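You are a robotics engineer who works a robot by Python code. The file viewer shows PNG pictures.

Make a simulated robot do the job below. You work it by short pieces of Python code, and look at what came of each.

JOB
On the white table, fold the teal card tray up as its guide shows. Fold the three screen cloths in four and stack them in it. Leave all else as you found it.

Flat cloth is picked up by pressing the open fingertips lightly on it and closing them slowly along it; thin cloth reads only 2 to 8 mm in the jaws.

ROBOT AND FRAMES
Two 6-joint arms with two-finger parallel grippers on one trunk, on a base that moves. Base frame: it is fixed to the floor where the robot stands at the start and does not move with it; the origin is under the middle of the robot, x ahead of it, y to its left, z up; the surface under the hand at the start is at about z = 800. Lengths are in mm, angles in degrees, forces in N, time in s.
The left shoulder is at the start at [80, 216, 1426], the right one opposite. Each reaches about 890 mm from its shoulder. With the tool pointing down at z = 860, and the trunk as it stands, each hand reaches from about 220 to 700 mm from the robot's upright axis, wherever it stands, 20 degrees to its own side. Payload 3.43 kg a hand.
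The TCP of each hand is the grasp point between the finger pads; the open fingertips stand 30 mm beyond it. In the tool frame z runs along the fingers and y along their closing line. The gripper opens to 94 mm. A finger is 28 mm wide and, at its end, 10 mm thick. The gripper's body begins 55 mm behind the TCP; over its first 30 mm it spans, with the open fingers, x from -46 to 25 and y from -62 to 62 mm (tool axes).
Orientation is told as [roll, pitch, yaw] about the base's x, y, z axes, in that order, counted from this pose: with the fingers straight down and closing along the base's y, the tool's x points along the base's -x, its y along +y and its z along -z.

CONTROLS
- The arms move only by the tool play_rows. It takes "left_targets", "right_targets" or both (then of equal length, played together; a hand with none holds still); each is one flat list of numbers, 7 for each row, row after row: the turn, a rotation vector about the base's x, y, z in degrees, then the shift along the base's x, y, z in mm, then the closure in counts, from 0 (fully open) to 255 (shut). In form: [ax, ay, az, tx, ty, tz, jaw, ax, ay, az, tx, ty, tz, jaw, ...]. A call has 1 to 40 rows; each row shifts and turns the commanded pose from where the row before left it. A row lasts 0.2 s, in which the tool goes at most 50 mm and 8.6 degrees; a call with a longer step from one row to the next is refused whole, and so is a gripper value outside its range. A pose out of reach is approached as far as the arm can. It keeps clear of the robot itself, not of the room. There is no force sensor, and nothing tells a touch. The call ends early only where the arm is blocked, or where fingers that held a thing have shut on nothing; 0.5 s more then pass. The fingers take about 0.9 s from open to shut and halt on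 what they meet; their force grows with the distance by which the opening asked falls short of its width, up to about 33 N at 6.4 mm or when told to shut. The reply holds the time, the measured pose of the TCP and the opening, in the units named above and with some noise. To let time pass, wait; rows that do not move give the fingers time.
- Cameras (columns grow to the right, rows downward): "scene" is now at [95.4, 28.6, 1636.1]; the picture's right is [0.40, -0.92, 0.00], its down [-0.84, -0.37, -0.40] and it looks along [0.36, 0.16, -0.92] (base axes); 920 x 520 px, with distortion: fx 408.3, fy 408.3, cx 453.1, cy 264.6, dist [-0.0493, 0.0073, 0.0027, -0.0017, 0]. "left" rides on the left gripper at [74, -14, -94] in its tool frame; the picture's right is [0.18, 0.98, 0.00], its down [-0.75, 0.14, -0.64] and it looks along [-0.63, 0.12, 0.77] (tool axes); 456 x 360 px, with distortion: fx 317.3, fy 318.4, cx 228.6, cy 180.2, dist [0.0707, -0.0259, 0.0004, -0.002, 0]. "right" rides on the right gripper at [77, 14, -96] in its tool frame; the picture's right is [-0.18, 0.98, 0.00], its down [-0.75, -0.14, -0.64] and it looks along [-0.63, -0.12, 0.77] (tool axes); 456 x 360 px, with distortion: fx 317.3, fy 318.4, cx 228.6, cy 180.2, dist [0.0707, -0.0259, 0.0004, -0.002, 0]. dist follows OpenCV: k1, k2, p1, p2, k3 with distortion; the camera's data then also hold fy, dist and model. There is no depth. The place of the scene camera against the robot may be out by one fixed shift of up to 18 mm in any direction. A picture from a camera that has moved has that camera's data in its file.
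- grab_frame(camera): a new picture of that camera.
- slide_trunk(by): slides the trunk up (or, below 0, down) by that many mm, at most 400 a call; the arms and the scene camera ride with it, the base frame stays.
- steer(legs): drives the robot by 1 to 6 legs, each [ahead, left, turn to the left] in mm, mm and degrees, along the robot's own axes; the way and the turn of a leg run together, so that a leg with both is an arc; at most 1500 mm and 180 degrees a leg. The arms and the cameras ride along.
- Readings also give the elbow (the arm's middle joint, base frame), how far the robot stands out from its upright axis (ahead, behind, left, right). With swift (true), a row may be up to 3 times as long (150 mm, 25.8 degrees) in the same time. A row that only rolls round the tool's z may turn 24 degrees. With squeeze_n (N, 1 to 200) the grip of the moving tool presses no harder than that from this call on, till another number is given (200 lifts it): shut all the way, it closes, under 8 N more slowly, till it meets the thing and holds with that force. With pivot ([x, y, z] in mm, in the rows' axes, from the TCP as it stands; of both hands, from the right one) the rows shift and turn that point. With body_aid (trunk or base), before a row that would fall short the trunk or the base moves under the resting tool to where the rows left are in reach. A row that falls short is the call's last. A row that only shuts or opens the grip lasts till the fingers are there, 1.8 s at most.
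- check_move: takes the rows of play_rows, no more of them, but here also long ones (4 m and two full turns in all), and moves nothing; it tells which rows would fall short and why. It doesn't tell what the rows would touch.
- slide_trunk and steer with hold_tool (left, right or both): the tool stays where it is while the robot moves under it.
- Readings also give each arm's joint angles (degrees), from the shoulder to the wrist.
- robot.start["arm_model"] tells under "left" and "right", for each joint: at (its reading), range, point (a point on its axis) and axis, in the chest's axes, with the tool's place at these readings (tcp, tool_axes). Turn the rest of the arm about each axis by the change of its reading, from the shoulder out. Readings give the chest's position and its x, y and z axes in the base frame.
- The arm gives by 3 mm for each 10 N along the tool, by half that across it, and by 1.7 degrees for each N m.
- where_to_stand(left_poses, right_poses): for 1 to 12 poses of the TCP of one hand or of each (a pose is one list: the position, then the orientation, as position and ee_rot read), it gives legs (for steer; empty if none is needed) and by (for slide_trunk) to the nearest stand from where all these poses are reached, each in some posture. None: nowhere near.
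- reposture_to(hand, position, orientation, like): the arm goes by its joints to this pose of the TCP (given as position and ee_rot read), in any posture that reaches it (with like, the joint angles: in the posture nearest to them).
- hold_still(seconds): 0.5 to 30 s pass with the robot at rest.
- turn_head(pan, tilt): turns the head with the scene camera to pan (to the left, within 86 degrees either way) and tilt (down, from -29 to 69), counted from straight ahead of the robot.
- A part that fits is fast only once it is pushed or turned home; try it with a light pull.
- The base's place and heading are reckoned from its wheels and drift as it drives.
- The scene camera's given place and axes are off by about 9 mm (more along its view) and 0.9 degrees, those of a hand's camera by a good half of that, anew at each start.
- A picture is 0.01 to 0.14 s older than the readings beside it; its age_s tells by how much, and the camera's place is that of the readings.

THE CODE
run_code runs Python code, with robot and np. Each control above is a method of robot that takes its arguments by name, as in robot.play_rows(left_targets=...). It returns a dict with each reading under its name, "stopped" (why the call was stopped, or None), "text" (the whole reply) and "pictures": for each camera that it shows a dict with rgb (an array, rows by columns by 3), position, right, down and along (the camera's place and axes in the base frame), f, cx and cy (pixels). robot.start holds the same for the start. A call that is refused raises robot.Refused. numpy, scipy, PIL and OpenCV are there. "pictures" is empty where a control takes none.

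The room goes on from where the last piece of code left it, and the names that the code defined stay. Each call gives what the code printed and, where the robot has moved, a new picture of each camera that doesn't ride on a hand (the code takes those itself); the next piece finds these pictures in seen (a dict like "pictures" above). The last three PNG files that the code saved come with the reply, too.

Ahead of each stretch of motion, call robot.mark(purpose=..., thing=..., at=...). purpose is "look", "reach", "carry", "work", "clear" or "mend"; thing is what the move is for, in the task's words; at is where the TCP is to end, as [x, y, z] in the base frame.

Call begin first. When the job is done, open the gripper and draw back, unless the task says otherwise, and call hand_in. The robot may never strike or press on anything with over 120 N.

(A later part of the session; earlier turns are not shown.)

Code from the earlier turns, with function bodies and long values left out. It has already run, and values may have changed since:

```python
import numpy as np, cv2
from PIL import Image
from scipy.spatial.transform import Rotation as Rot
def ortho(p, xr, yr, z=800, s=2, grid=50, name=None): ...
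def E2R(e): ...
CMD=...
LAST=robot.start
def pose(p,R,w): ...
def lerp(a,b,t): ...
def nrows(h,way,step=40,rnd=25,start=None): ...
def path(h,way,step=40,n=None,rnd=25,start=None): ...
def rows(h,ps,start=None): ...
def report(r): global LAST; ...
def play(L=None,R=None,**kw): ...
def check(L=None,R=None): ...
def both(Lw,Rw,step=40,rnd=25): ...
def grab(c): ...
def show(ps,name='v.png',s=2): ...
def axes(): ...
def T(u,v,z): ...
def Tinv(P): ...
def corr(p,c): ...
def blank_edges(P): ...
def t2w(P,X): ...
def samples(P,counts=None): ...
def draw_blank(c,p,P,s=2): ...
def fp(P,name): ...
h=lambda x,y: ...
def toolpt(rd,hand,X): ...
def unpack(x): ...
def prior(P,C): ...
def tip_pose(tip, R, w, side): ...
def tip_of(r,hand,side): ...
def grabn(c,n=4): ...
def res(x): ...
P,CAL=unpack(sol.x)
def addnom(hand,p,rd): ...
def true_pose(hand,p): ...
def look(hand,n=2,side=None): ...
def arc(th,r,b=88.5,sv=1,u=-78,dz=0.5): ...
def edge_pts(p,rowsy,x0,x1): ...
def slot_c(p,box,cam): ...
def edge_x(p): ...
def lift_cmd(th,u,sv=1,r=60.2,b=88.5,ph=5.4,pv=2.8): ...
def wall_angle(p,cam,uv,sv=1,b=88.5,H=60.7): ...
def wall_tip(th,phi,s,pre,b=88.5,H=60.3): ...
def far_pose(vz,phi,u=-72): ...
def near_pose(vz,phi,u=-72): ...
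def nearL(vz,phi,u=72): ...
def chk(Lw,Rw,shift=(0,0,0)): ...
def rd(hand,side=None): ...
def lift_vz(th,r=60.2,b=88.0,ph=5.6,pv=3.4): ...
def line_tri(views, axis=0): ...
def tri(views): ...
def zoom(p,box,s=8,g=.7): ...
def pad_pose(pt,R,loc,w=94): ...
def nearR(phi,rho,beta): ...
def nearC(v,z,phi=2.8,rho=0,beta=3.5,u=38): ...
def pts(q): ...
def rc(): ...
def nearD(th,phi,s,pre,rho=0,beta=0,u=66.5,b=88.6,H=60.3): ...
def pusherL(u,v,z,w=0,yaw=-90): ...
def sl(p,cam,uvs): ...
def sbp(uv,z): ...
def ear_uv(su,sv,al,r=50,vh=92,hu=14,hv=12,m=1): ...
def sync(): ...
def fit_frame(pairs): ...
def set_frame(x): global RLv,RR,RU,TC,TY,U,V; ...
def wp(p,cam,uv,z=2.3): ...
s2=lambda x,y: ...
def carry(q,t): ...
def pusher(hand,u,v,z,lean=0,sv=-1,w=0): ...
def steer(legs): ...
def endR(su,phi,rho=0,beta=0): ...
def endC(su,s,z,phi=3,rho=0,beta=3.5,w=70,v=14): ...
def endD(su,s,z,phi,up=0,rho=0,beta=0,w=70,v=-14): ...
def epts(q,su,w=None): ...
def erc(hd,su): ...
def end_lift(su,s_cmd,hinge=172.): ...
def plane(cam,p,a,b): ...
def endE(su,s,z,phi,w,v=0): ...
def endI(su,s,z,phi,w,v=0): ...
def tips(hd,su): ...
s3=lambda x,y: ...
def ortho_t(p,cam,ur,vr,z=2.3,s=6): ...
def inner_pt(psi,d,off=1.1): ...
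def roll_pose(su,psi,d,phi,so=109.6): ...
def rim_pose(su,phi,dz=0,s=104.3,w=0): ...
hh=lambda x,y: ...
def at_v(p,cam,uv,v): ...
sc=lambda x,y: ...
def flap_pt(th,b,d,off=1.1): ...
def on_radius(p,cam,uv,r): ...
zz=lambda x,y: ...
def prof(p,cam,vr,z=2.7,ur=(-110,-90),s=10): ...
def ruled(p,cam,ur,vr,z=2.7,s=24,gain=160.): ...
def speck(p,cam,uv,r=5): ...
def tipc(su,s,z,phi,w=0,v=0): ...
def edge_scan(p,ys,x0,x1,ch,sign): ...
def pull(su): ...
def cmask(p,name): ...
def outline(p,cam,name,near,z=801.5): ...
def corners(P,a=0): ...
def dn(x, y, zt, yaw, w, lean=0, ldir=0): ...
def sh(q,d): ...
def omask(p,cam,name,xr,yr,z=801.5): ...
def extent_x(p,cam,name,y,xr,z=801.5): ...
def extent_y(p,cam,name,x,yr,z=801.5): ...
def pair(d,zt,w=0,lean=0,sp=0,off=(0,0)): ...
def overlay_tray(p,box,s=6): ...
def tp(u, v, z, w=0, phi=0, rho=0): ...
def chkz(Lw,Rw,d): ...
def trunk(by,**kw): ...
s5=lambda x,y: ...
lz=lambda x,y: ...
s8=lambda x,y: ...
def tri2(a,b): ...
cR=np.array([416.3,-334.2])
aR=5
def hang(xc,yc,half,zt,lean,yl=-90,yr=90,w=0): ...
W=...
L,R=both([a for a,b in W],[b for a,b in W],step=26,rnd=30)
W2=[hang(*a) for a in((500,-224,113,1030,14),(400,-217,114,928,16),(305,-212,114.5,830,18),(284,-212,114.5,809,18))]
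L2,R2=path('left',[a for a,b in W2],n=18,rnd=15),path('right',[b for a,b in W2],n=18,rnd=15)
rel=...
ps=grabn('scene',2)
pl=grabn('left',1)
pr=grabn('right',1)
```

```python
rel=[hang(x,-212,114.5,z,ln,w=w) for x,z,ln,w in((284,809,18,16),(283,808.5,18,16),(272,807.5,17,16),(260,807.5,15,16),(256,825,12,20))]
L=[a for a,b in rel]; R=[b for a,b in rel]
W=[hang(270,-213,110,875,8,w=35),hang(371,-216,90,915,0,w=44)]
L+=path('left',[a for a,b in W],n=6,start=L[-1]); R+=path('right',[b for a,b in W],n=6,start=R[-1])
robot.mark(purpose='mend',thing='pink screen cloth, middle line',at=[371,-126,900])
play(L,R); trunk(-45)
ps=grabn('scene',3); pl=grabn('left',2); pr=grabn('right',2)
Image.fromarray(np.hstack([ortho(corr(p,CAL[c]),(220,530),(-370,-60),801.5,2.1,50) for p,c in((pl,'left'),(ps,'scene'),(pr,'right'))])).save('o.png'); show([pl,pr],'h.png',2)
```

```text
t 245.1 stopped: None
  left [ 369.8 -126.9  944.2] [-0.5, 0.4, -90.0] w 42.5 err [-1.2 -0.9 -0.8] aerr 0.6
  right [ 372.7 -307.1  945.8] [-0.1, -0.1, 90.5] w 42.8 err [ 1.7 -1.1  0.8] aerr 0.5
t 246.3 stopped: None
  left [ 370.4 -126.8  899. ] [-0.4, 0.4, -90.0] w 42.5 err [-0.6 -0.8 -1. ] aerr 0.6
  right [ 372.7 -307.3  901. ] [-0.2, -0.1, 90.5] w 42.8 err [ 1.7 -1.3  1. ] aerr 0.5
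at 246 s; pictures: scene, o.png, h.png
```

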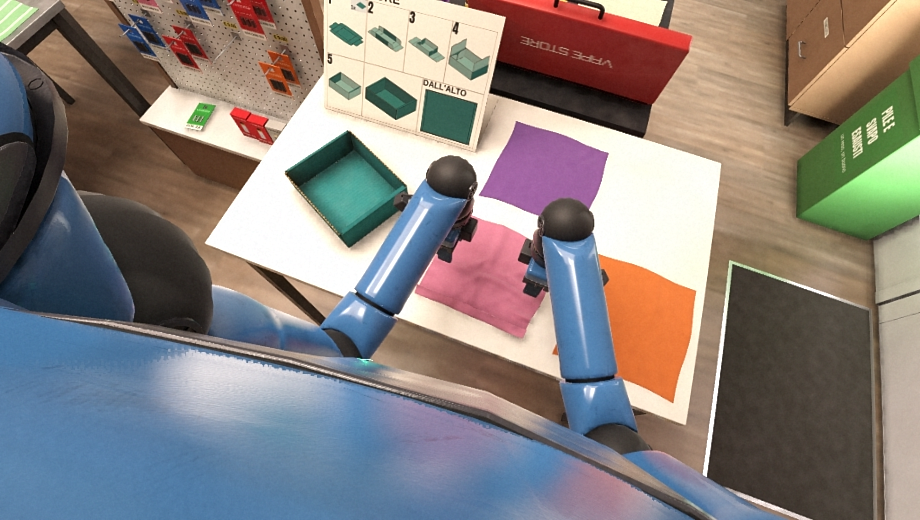

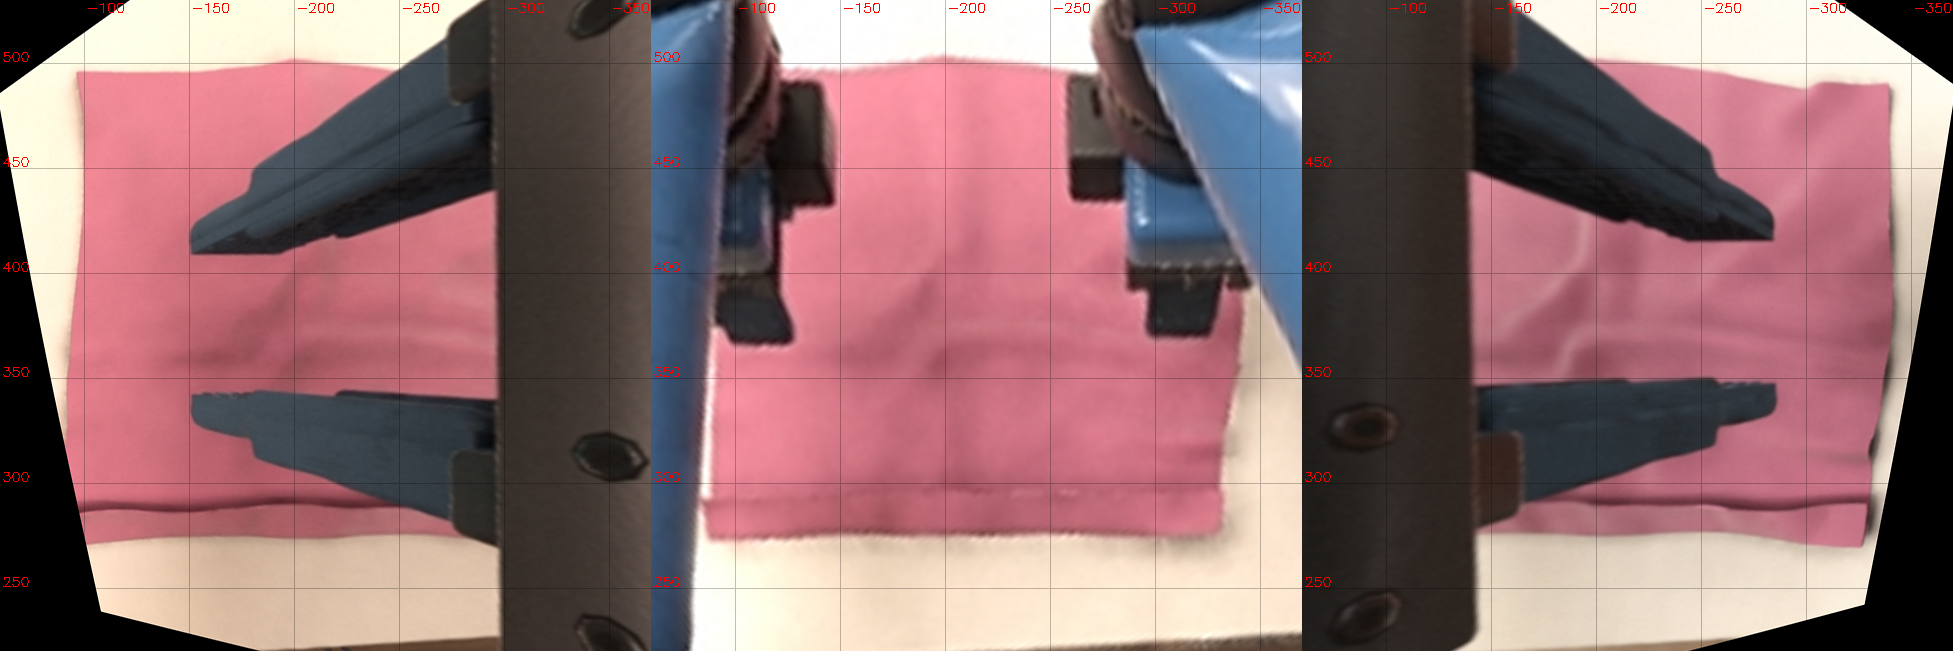

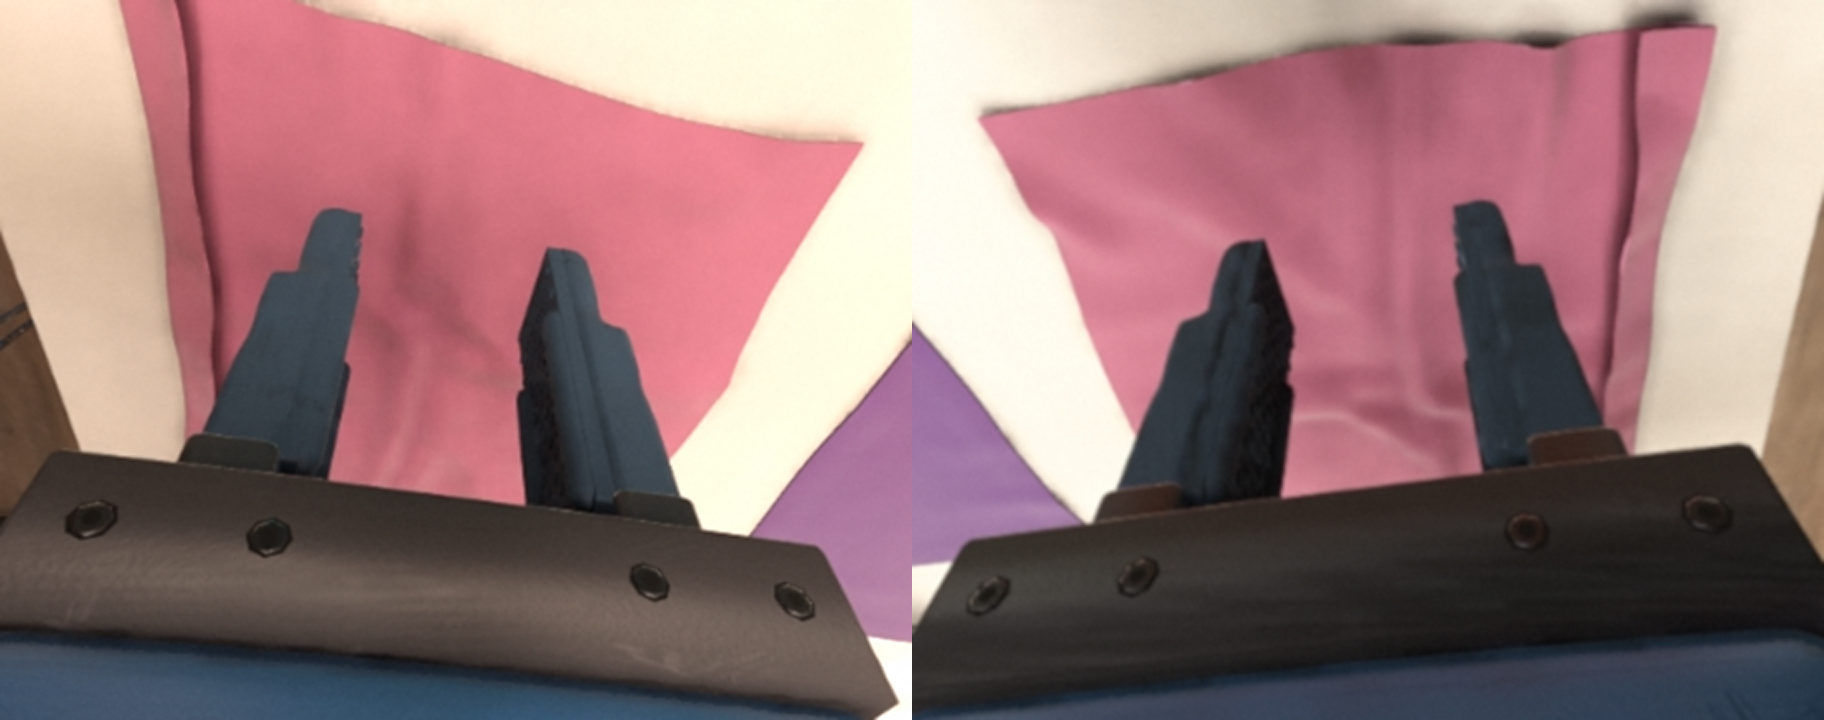

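```python
def duo(c,zt,a,half,w=0,lean=0,wR=None):
    # two hands back to back on a line through c; a = heading of the closing direction; lean>0 tips the tops toward -a
    t=np.radians(a); n=np.array([-np.sin(t),np.cos(t)]); c=np.array(c,float)
    qs=[dn(*(c+half*n),zt,a-90,w,lean,180+a),dn(*(c-half*n),zt,a+90,w if wR is None else wR,lean,180+a)]
    return [pose(q['p']-OFF[hd][0],OFF[hd][1].T@q['R'],q['w']) for q,hd in zip(qs,('left','right'))]
def learn_off():
    # steady offset of the reading from my commanded pose, in free air
    for hd in CMD: OFF[hd]=(np.array(LAST[hd+'_position'])-CMD[hd]['p'],E2R(LAST[hd+'_ee_rot'])@CMD[hd]['R'].T)
OFF={}; learn_off(); print({k:(v[0].round(1),np.degrees(Rot.from_matrix(v[1]).as_rotvec()).round(2)) for k,v in OFF.items()})
def two(W,step=30,rnd=20,n=None,start=(None,None)):
    a=[w[0] for w in W]; b=[w[1] for w in W]
    n=n or max(nrows('left',a,step,rnd,start[0]),nrows('right',b,step,rnd,start[1]))
    return path('left',a,n=n,rnd=rnd,start=start[0]),path('right',b,n=n,rnd=rnd,start=start[1])
def track(keys,step=24,ang=7.5):
    # keys: rows of (cx,cy,zt,a,half,w,lean); resampled smoothly in these parameters so the hands keep their distance
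    from scipy.interpolate import PchipInterpolator
    K=np.array(keys,float); d=np.diff(K,axis=0)
    ln=np.maximum.reduce([(np.linalg.norm(d[:,:3],axis=1)+np.abs(np.radians(d[:,3]))*K[1:,4]*.7)/step,np.hypot(d[:,3],d[:,6])/ang,np.full(len(d),.05)])
    s=np.r_[0,np.cumsum(ln)]; n=int(np.ceil(s[-1]))+1; wts=np.ones(n); wts[0]=wts[-1]=.5
    P=PchipInterpolator(s,K)(np.cumsum(wts)/wts.sum()*s[-1])
    Q=[duo(p[:2],p[2],p[3],p[4],p[5],p[6]) for p in P]; return [q[0] for q in Q],[q[1] for q in Q]
def ev(a): return np.array([np.cos(np.radians(a)),np.sin(np.radians(a))])
def fold1_keys(c,a0,half,c0,a1):
    e1=ev(a1); top=np.array(c0)+76*e1
    up=[(*c,801,a0,half,0,0),(*c,860,a0,half,0,0),(*(np.array(c)*.85+.15*top),915,a0+.12*(a1-a0),half,0,0),(*top,926,a1,half,0,2)]
    down=[(*top,926,a1,half,0,2)]+[(*(np.array(c0)+d*e1),z,a1,half,0,l) for d,z,l in((62,912,4),(10,862,14),(-36,818,24),(-48,811,26))]
    rel=[duo(np.array(c0)+d*e1,z,a1,half,w,l) for d,z,w,l in((-48,811,18,26),(-49,811,18,26),(-60,811,18,26),(-71,814,18,25))]
    return up,down,rel
cP=(369.3,-217.3); a0=-1.7; half=88
up,down,rel=fold1_keys(cP,a0,half,(395,-170),58)
L1,R1=track(up); L2,R2=track(down,18)
pre=[duo(cP,801,a0,half,0)]
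print(len(L1),len(L2)); check([pre[0][0]]+L1+L2+[a for a,b in rel],[pre[0][1]]+R1+R2+[b for a,b in rel])
```

```text
{'left': (array([-0.6, -0.8, -1. ]), array([0.4, 0.4, 0. ])), 'right': (array([ 1.7, -1.3,  1. ]), array([ 0.1, -0.2,  0.5]))}
14 11
every row is in reach
at 246 s; pictures: scene
```

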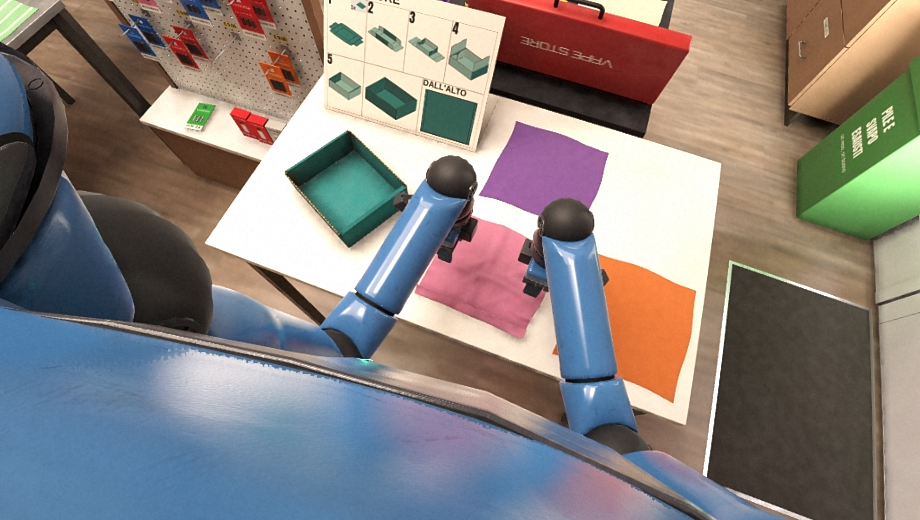

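```python
def pinch2(c,a,half,w0,zp,ws,z0=None):
    L,R=two([duo(c,832,a,half,w0),duo(c,809,a,half,w0)],step=30)
    Q=[duo(c,z,a,half,w0) for z in(zp+4,zp,zp)]
    return L+[q[0] for q in Q],R+[q[1] for q in Q],[duo(c,zp,a,half,w)[0] for w in ws],[duo(c,zp,a,half,w)[1] for w in ws]
L,R,Lc,Rc=pinch2(cP,a0,half,44,799.2,(37,30,23,16,9,3,0))
robot.mark(purpose='reach',thing='pink screen cloth',at=L[-1]['p'].round().tolist())
play(L,R)
robot.mark(purpose='work',thing='pink screen cloth, first fold',at=L[-1]['p'].round().tolist())
play(Lc,Rc,squeeze_n=200)
ps=grabn('scene',3); pl=grabn('left',2); pr=grabn('right',2)
Image.fromarray(np.hstack([ortho(corr(p,CAL[c]),(220,530),(-370,-60),801.5,2.1,50) for p,c in((pl,'left'),(ps,'scene'),(pr,'right'))])).save('o.png'); show([pl,pr],'h.png',2)
```

```text
t 247.7 stopped: None
  left [ 371.9 -129.3  831.2] [0.0, -0.3, -91.4] w 42.5 err [-0.6 -0.8  1. ] aerr 0.5
  right [ 366.9 -305.2  831.5] [-0.1, 0.0, 88.3] w 42.8 err [ 1.9 -1.2  3.3] aerr 0.6
t 256.7 stopped: None
  left [ 371.8 -129.5  831.3] [0.4, -0.3, -91.5] w 2.2 err [-0.7 -1.   1.1] aerr 0.2
  right [ 367.1 -305.   831.5] [-0.2, -0.2, 88.2] w 3.2 err [ 2.1 -1.   3.3] aerr 0.6
at 257 s; pictures: scene, o.png, h.png
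```

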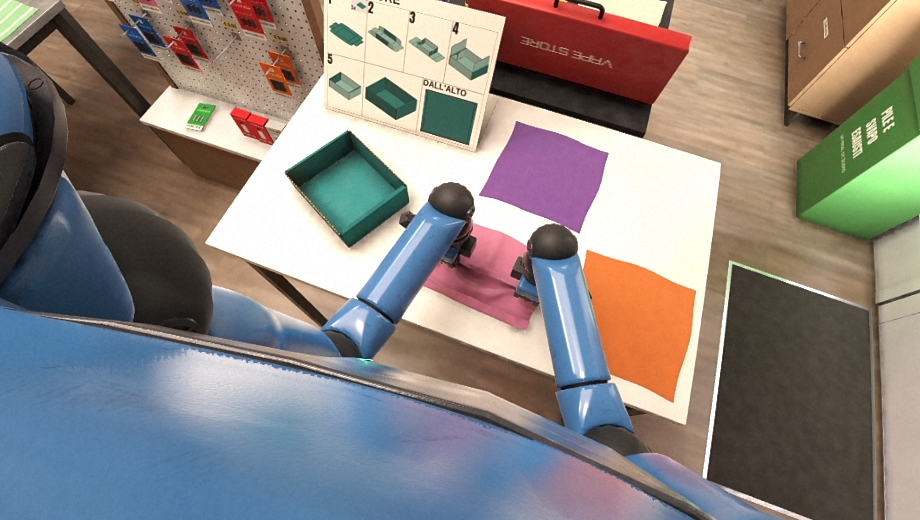

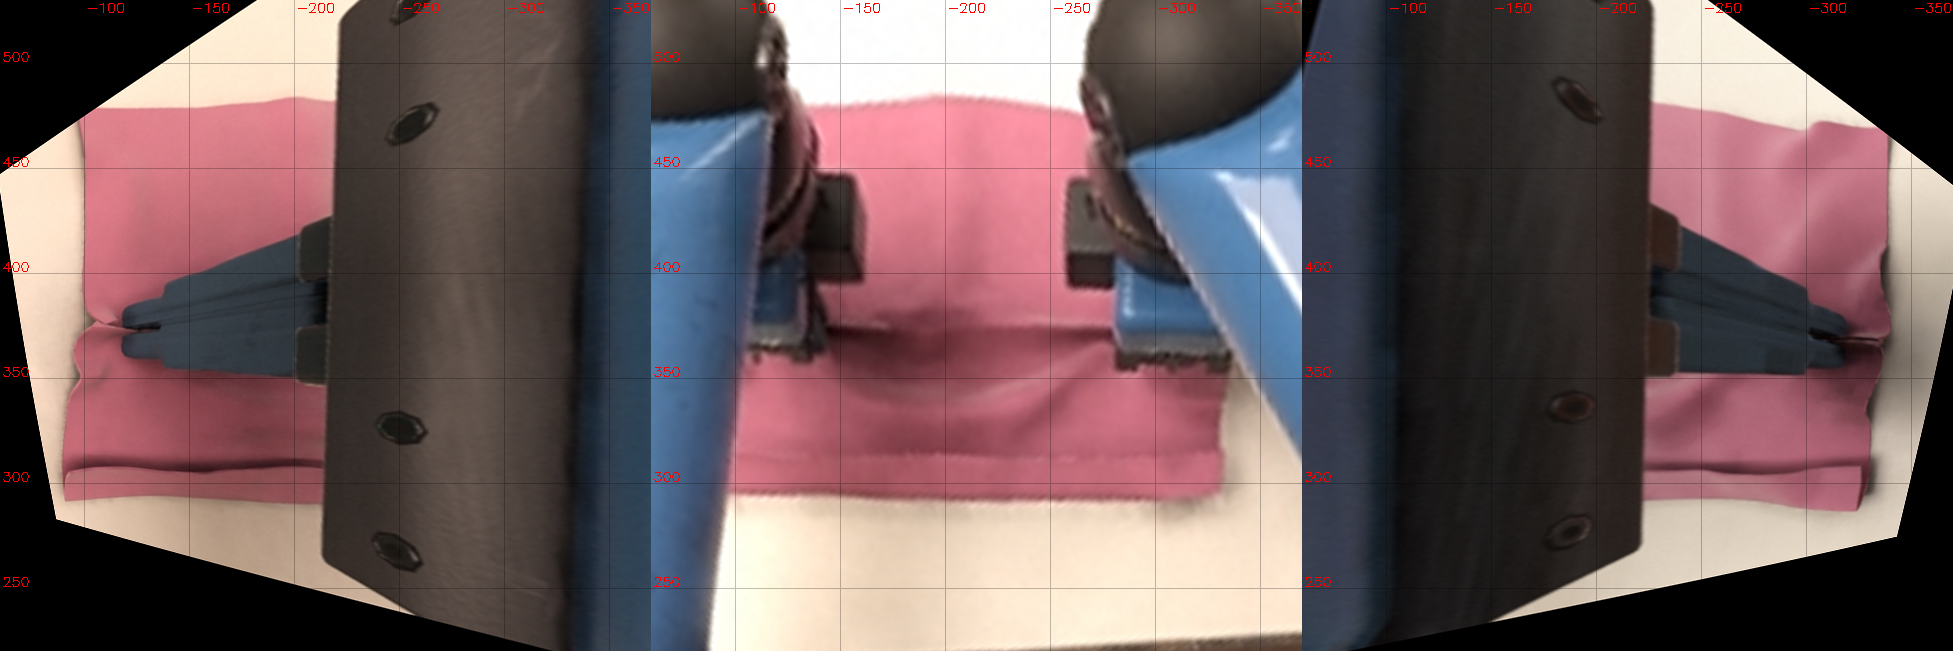

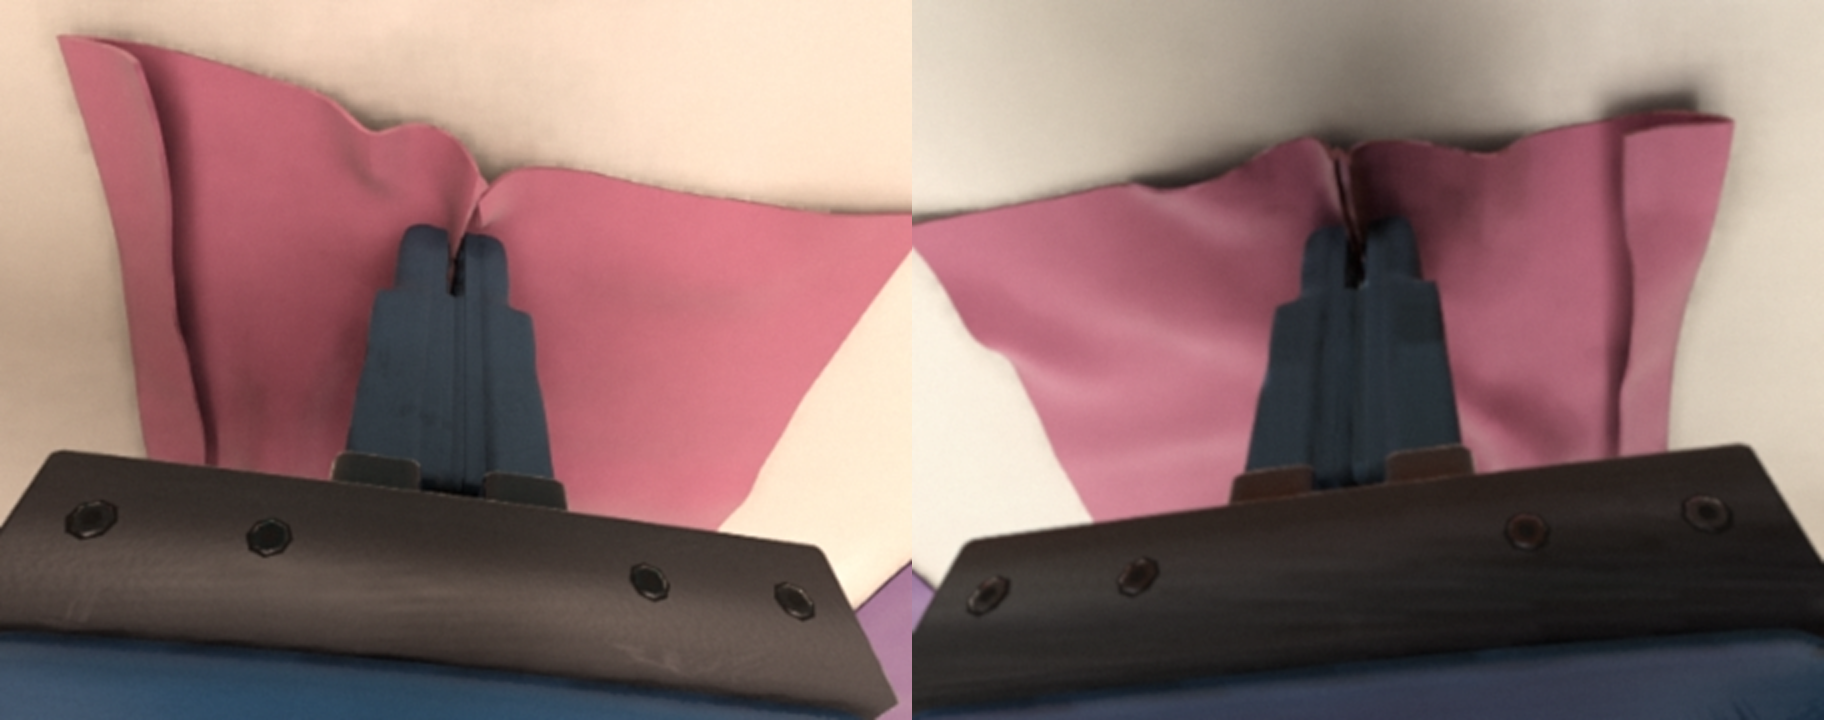

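```python
L1,R1=track(up)
robot.mark(purpose='work',thing='pink screen cloth, first fold',at=L1[-1]['p'].round().tolist())
play(L1,R1)
ps=grabn('scene',2); ps=grabn('scene',1); pl=grabn('left',1); pr=grabn('right',1); show([pl,pr],'h.png',2)
Image.fromarray(zoom(ps,(380,130,620,330),5,.9)).save('z.png')
```

```text
Traceback (most recent call last):
  File "code151", line 3, in <module>
    play(L1,R1)
    ~~~~^^^^^^^
  File "code4", line 63, in play
    r=robot.play_rows(**a,**kw)
Refused: row 12 steps farther than a row can; nothing moved
at 257 s; pictures: scene
```

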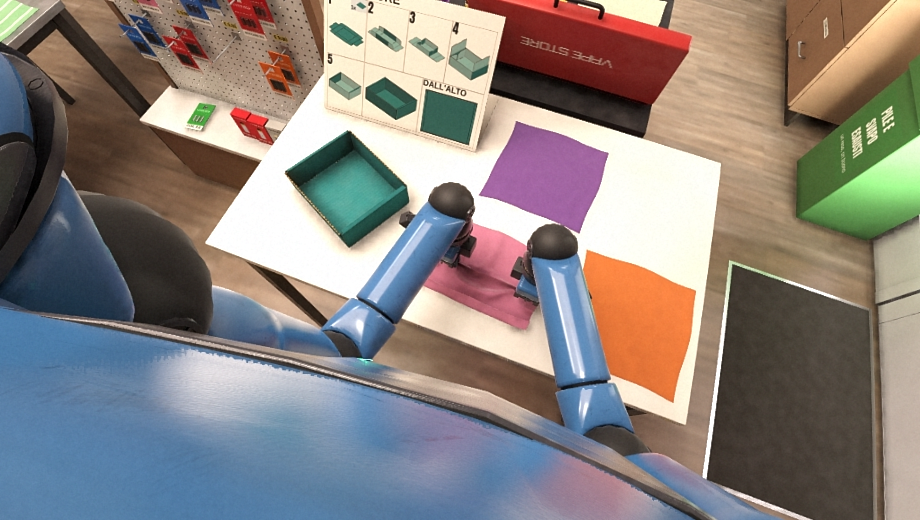

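```python
def track(keys,step=24,ang_=7.0):
    from scipy.interpolate import PchipInterpolator
    K=np.array(keys,float); d=np.diff(K,axis=0)
    ln=np.maximum.reduce([(np.linalg.norm(d[:,:3],axis=1)+np.abs(np.radians(d[:,3]))*K[1:,4]*.7)/step,np.hypot(d[:,3],d[:,6])/ang_,np.full(len(d),.05)])
    s=np.r_[0,np.cumsum(ln)]; F=PchipInterpolator(s,K)
    ss=np.linspace(0,s[-1],400); P=F(ss); d=np.diff(P,axis=0)
    c=np.r_[0,np.cumsum(np.maximum.reduce([(np.linalg.norm(d[:,:3],axis=1)+np.abs(np.radians(d[:,3]))*P[1:,4]*.7)/step,np.hypot(d[:,3],d[:,6])/ang_,np.full(len(d),1e-6)]))]
    n=int(np.ceil(c[-1]))+1; wts=np.ones(n); wts[0]=wts[-1]=.5
    P=F(np.interp(np.cumsum(wts)/wts.sum()*c[-1],c,ss))
    Q=[duo(p[:2],p[2],p[3],p[4],p[5],p[6]) for p in P]; return [q[0] for q in Q],[q[1] for q in Q]
L1,R1=track(up); print(len(L1))
play(L1,R1)
ps=grabn('scene',2); ps=grabn('scene',1); pl=grabn('left',1); pr=grabn('right',1); show([pl,pr],'h.png',2)
Image.fromarray(zoom(ps,(380,130,620,330),5,.9)).save('z.png')
```

```text
14
t 260.1 stopped: None
  left [360.  -59.7 956.9] [1.3, -0.3, -32.0] w 2.2 err [-0.7 -0.7 -0.1] aerr 0.6
  right [ 509.7 -152.6  956. ] [-1.9, -0.2, 147.7] w 2.9 err [ 2.1 -0.8  1. ] aerr 0.2
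at 261 s; pictures: scene, h.png, z.png
```

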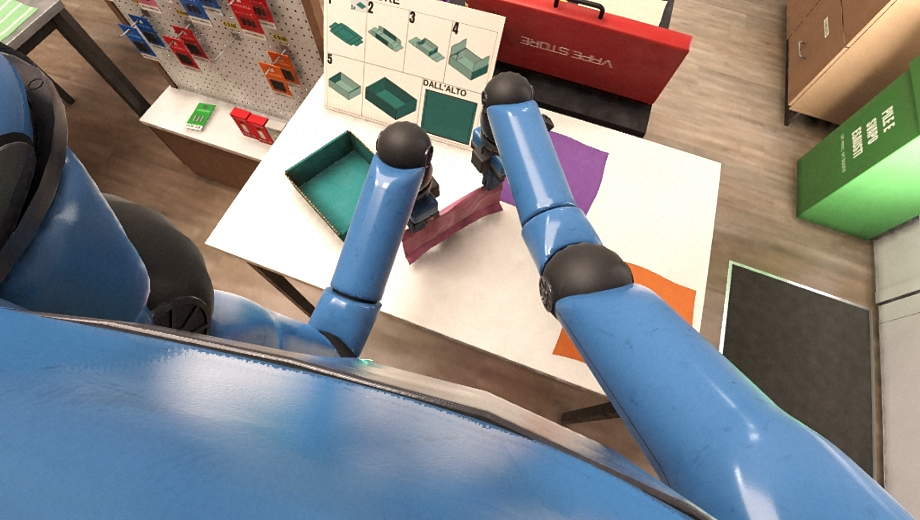

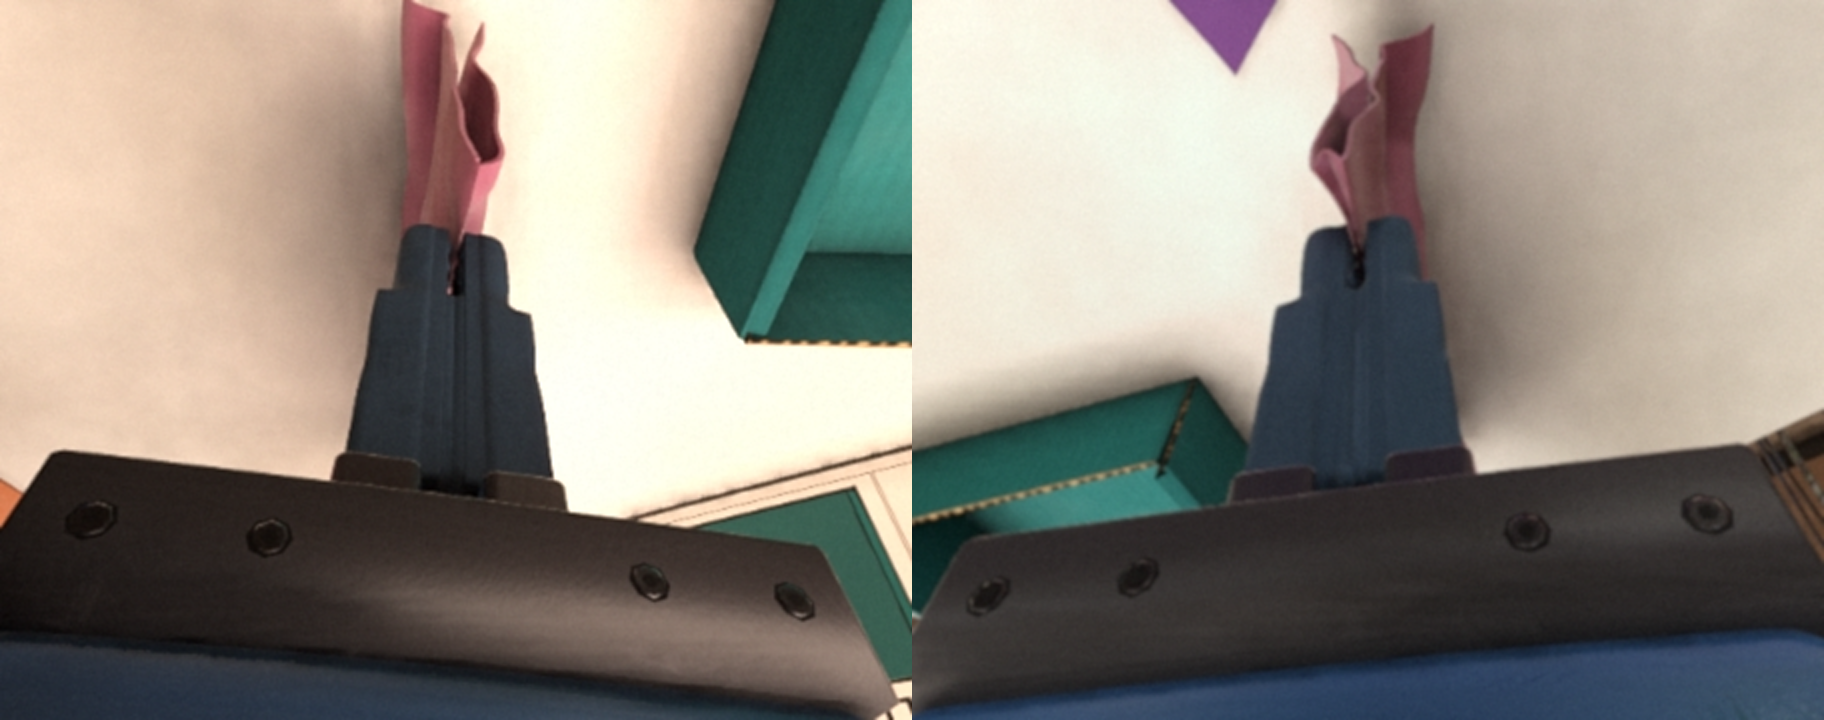

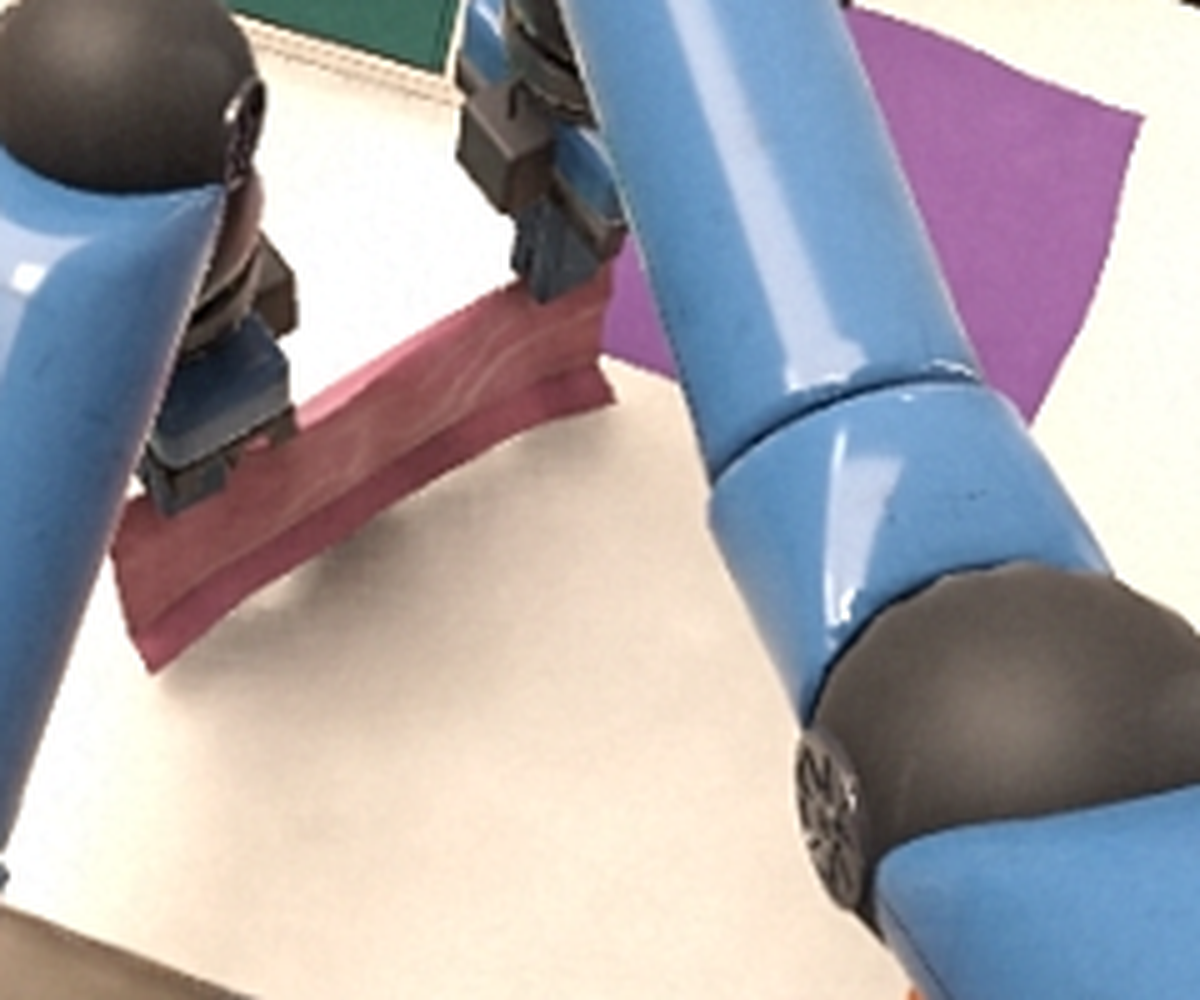

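```python
import inspect
print(np.round(np.array(down),1))
print(rel)
```

```text
[[ 435.3 -105.5  926.    58.    88.     0.     2. ]
 [ 427.9 -117.4  912.    58.    88.     0.     4. ]
 [ 400.3 -161.5  862.    58.    88.     0.    14. ]
 [ 375.9 -200.5  818.    58.    88.     0.    24. ]
 [ 369.6 -210.7  811.    58.    88.     0.    26. ]]
[[{'p': array([ 288.56660339, -174.42620786,  838.96382139]), 'R': array([[-0.8480016 ,  0.47325351,  0.23858834],
       [ 0.52990635,  0.76526239,  0.36547604],
       [-0.00961986,  0.43635374, -0.89972377]]), 'w': 18.0}, {'p': array([ 435.52306831, -267.19199836,  836.96382139]), 'R': array([[ 0.84338958, -0.48444433,  0.23239559],
       [-0.53729879, -0.75879916,  0.36814922],
       [-0.00200623, -0.43535908, -0.90025465]]), 'w': 18.0}], [{'p': array([ 288.03668412, -175.27425595,  838.96382139]), 'R': array([[-0.8480016 ,  0.47325351,  0.23858834],
       [ 0.52990635,  0.76526239,  0.36547604],
       [-0.00961986,  0.43635374, -0.89972377]]), 'w': 18.0}, {'p': array([ 434.99314905, -268.04004646,  836.96382139]), 'R': array([[ 0.84338958, -0.48444433,  0.23239559],
       [-0.53729879, -0.75879916,  0.36814922],
       [-0.00200623, -0.43535908, -0.90025465]]), 'w': 18.0}], [{'p': array([ 282.20757222, -184.60278501,  838.96382139]), 'R': array([[-0.8480016 ,  0.47325351,  0.23858834],
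       [ 0.52990635,  0.76526239,  0.36547604],
       [-0.00961986,  0.43635374, -0.89972377]]), 'w': 18.0}, {'p': array([ 429.16403714, -277.36857552,  836.96382139]), 'R': array([[ 0.84338958, -0.48444433,  0.23239559],
       [-0.53729879, -0.75879916,  0.36814922],
       [-0.00200623, -0.43535908, -0.90025465]]), 'w': 18.0}], [{'p': array([ 276.62889303, -193.53053794,  842.18923361]), 'R': array([[-0.8480016 ,  0.47734538,  0.23029258],
       [ 0.52990635,  0.77152427,  0.35206471],
       [-0.00961986,  0.42058494, -0.90720216]]), 'w': 18.0}, {'p': array([ 423.58535795, -286.29632845,  840.18923361]), 'R': array([[ 0.84338958, -0.48842641,  0.22390547],
       [-0.53729879, -0.76510868,  0.35485028],
       [-0.00200623, -0.41958117, -0.9077156 ]]), 'w': 18.0}]]
at 261 s; pictures: none, as the robot has not moved
```

```python
ps=grabn('scene',3); pl=grabn('left',3); pr=grabn('right',3)
show([pl,pr],'h.png',2); show([ps],'s.png',1.5)
print(LAST['text'])
```

```text
time: 260.1
left_position: [360.0, -59.7, 956.9]
left_ee_rot: [1.3, -0.3, -32.0]
left_width: 2.2
left_joint angles: [3.3, -1.3, 0.0, 116.0, -0.9, -113.7, -35.6]
left_elbow: [53.0, -80.0, 1063.0]
right_position: [509.7, -152.6, 956.0]
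right_ee_rot: [-1.9, -0.2, 147.7]
right_width: 2.9
right_joint angles: [-36.3, 44.6, 0.0, 46.3, 0.9, -89.1, -111.5]
right_elbow: [250.0, -347.0, 1194.0]
left joints allow a turn about the tool's z of: [130.0, -200.0]
right joints allow a turn about the tool's z of: [280.0, -60.0]
trunk travel left (down, up): [-757.0, 83.0]
robot x, y, heading: [-53.7, -296.5, -0.3]
stands out: [650.0, 370.0, 360.0, 350.0]
chest position: [-56.0, -297.2, 1425.7]
chest axes: [[1.0, -0.0011, 0.0], [0.0011, 1.0, 0.0001], [0.0, -0.0001, 1.0]]
head pan, tilt: [23.6, 66.6]
at 261 s; pictures: h.png, s.png
```

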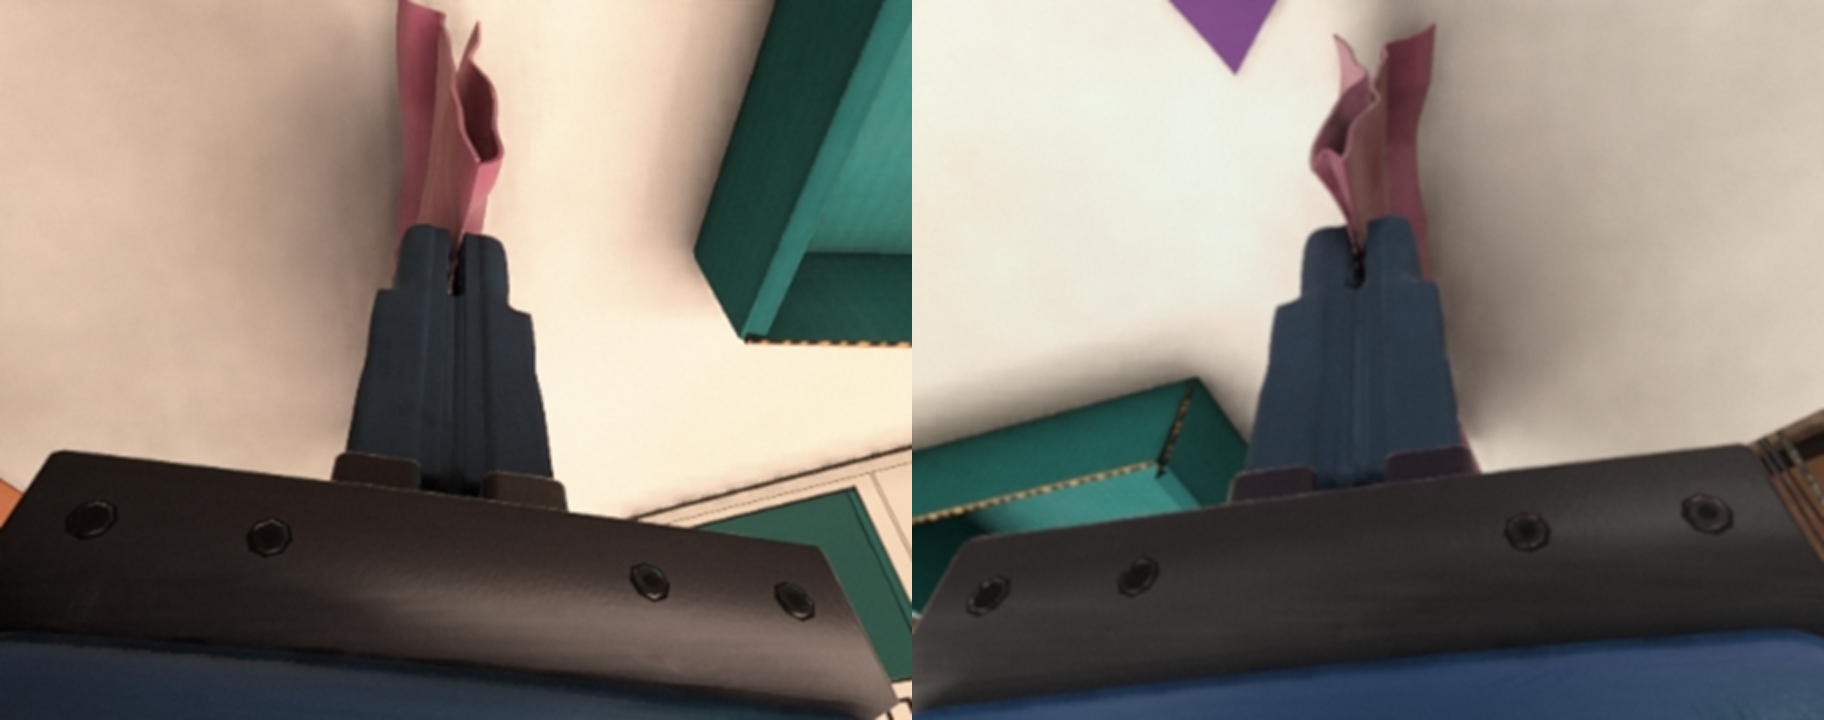

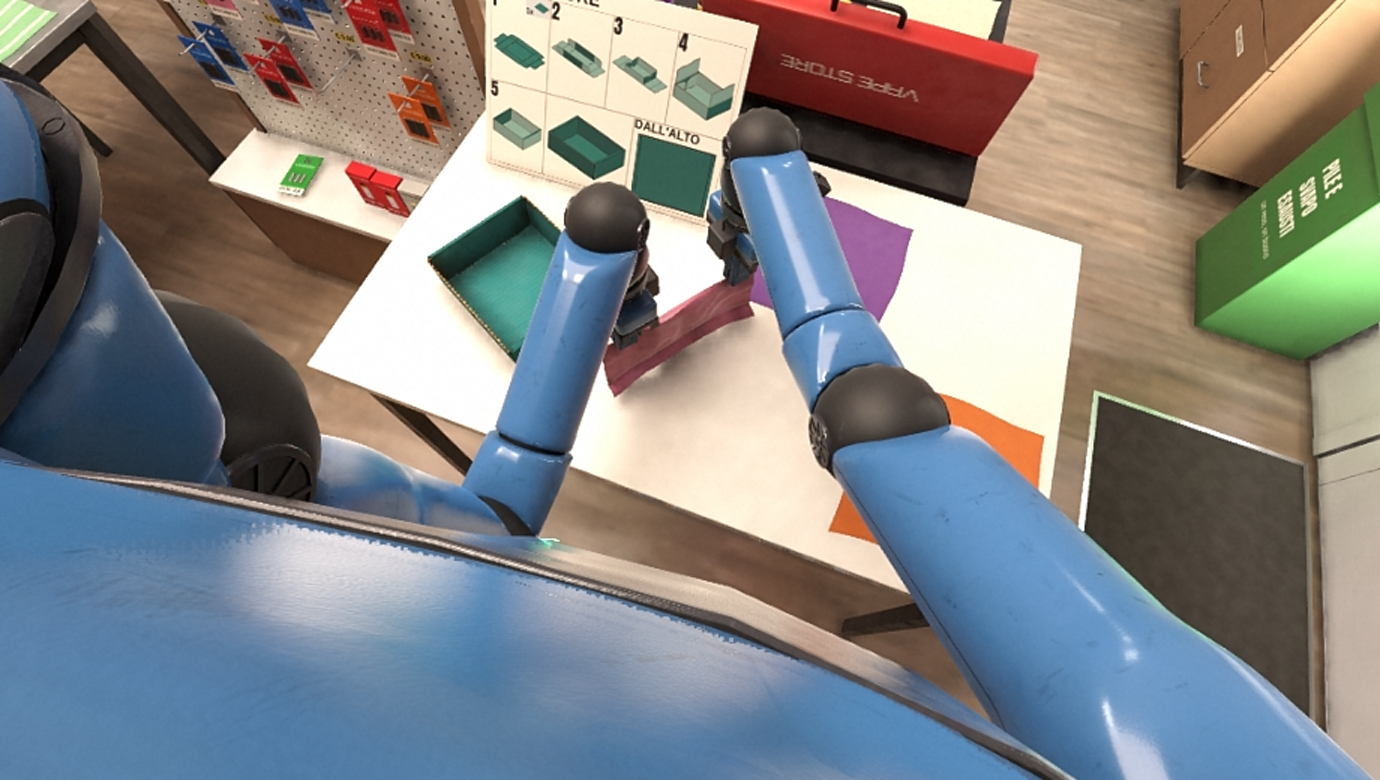

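```python
Image.fromarray(zoom(ps,(390,170,520,280),8)).save('z.png')
o=ortho(corr(ps,CAL['scene']),(130,900),(-720,320),800.4,1.2,50,'o.png')
```

```text
at 261 s; pictures: z.png, o.png
```

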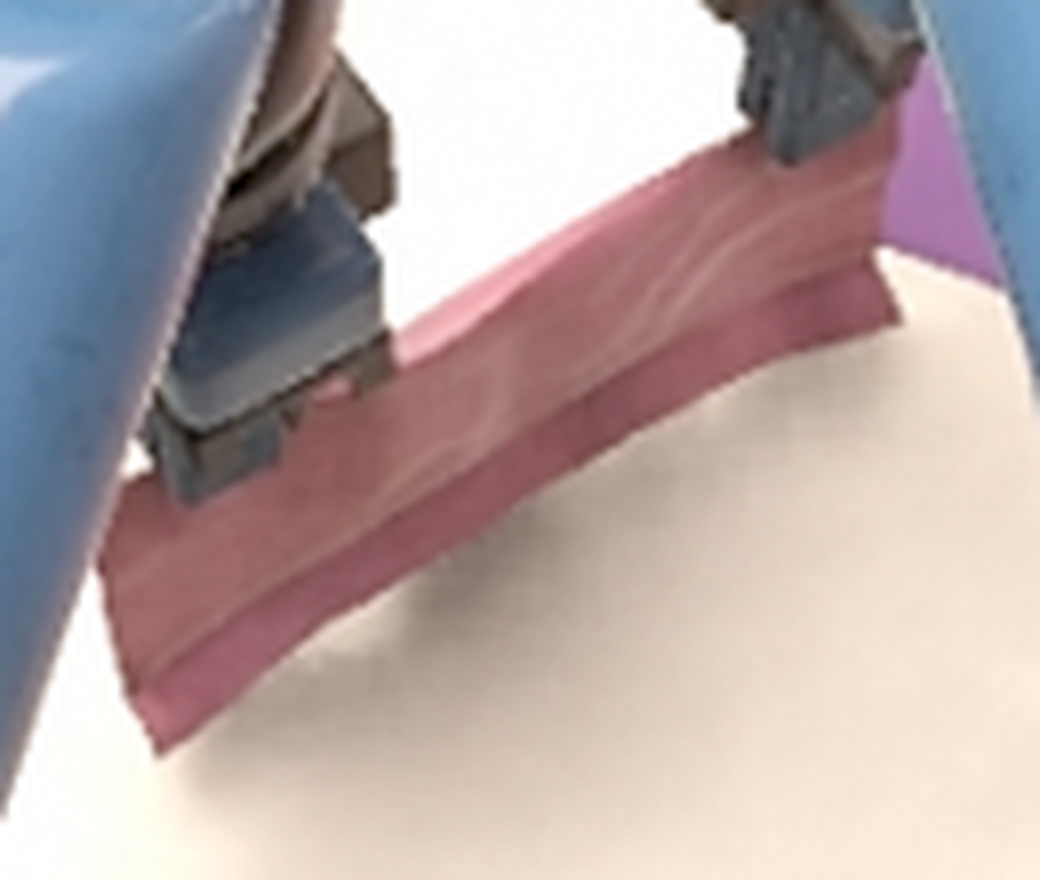

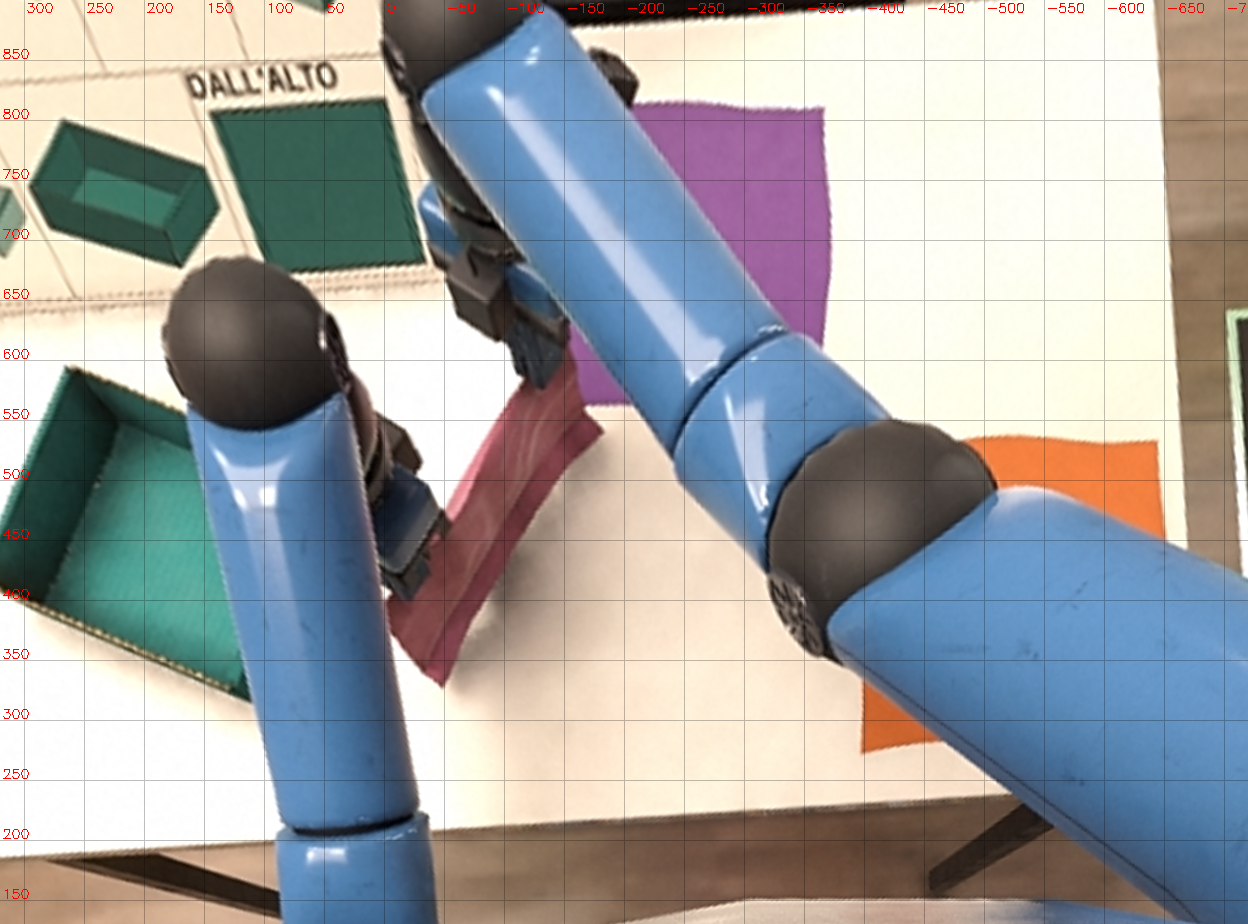

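```python
zs=lambda x,y:(390+(x+.5)/8-.5,170+(y+.5)/8-.5)
e1=ev(58); n1=np.array([-e1[1],e1[0]]); c0=np.array([395,-170.])
for nm,v in dict(tipR=[('scene',ps,zs(903,322)),('right',pr,hh(1435,24))],creaseR=[('scene',ps,zs(872,255)),('right',pr,hh(1387,45))],
   creaseL=[('scene',ps,zs(130,692)),('left',pl,h(445,14))],tipL=[('scene',ps,zs(160,757)),('left',pl,h(398,-2))]).items():
    p=tri(v); print(nm,p.round(1),'d',((p[:2]-c0)@e1).round(1),'n',((p[:2]-c0)@n1).round(1))
```

```text
tipR [ 521.7 -186.8  831.9] d 52.9 n -116.3
creaseR [ 530.1 -173.2  845. ] d 68.9 n -116.2
creaseL [324.5 -45.4 845.8] d 68.3 n 125.8
tipL [316.6 -58.  833.8] d 53.5 n 125.9
at 261 s; pictures: none, as the robot has not moved
```

```python
def kd(c0,a,half,rowsdz): return [(*(np.array(c0)+d*ev(a)),z,a,half,0,l) for d,z,l in rowsdz]
k1=kd(c0,58,88,[(76,926,2),(70,902,3),(45,894,6),(5,891,11),(-30,870,17)])
k2=kd(c0,58,88,[(-30,870,17),(-53,836,23),(-62,811,26)])
L1,R1=track(k1,18); L2,R2=track(k2,18)
rel=[duo(c0+d*e1,z,58,88,w,l) for d,z,w,l in((-62,811,18,26),(-63,811,18,26),(-74,811,18,26),(-85,814,18,25))]
r=check(L1+L2+[q[0] for q in rel],R1+R2+[q[1] for q in rel])
```

```text
every row is in reach
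at 261 s; pictures: scene
```

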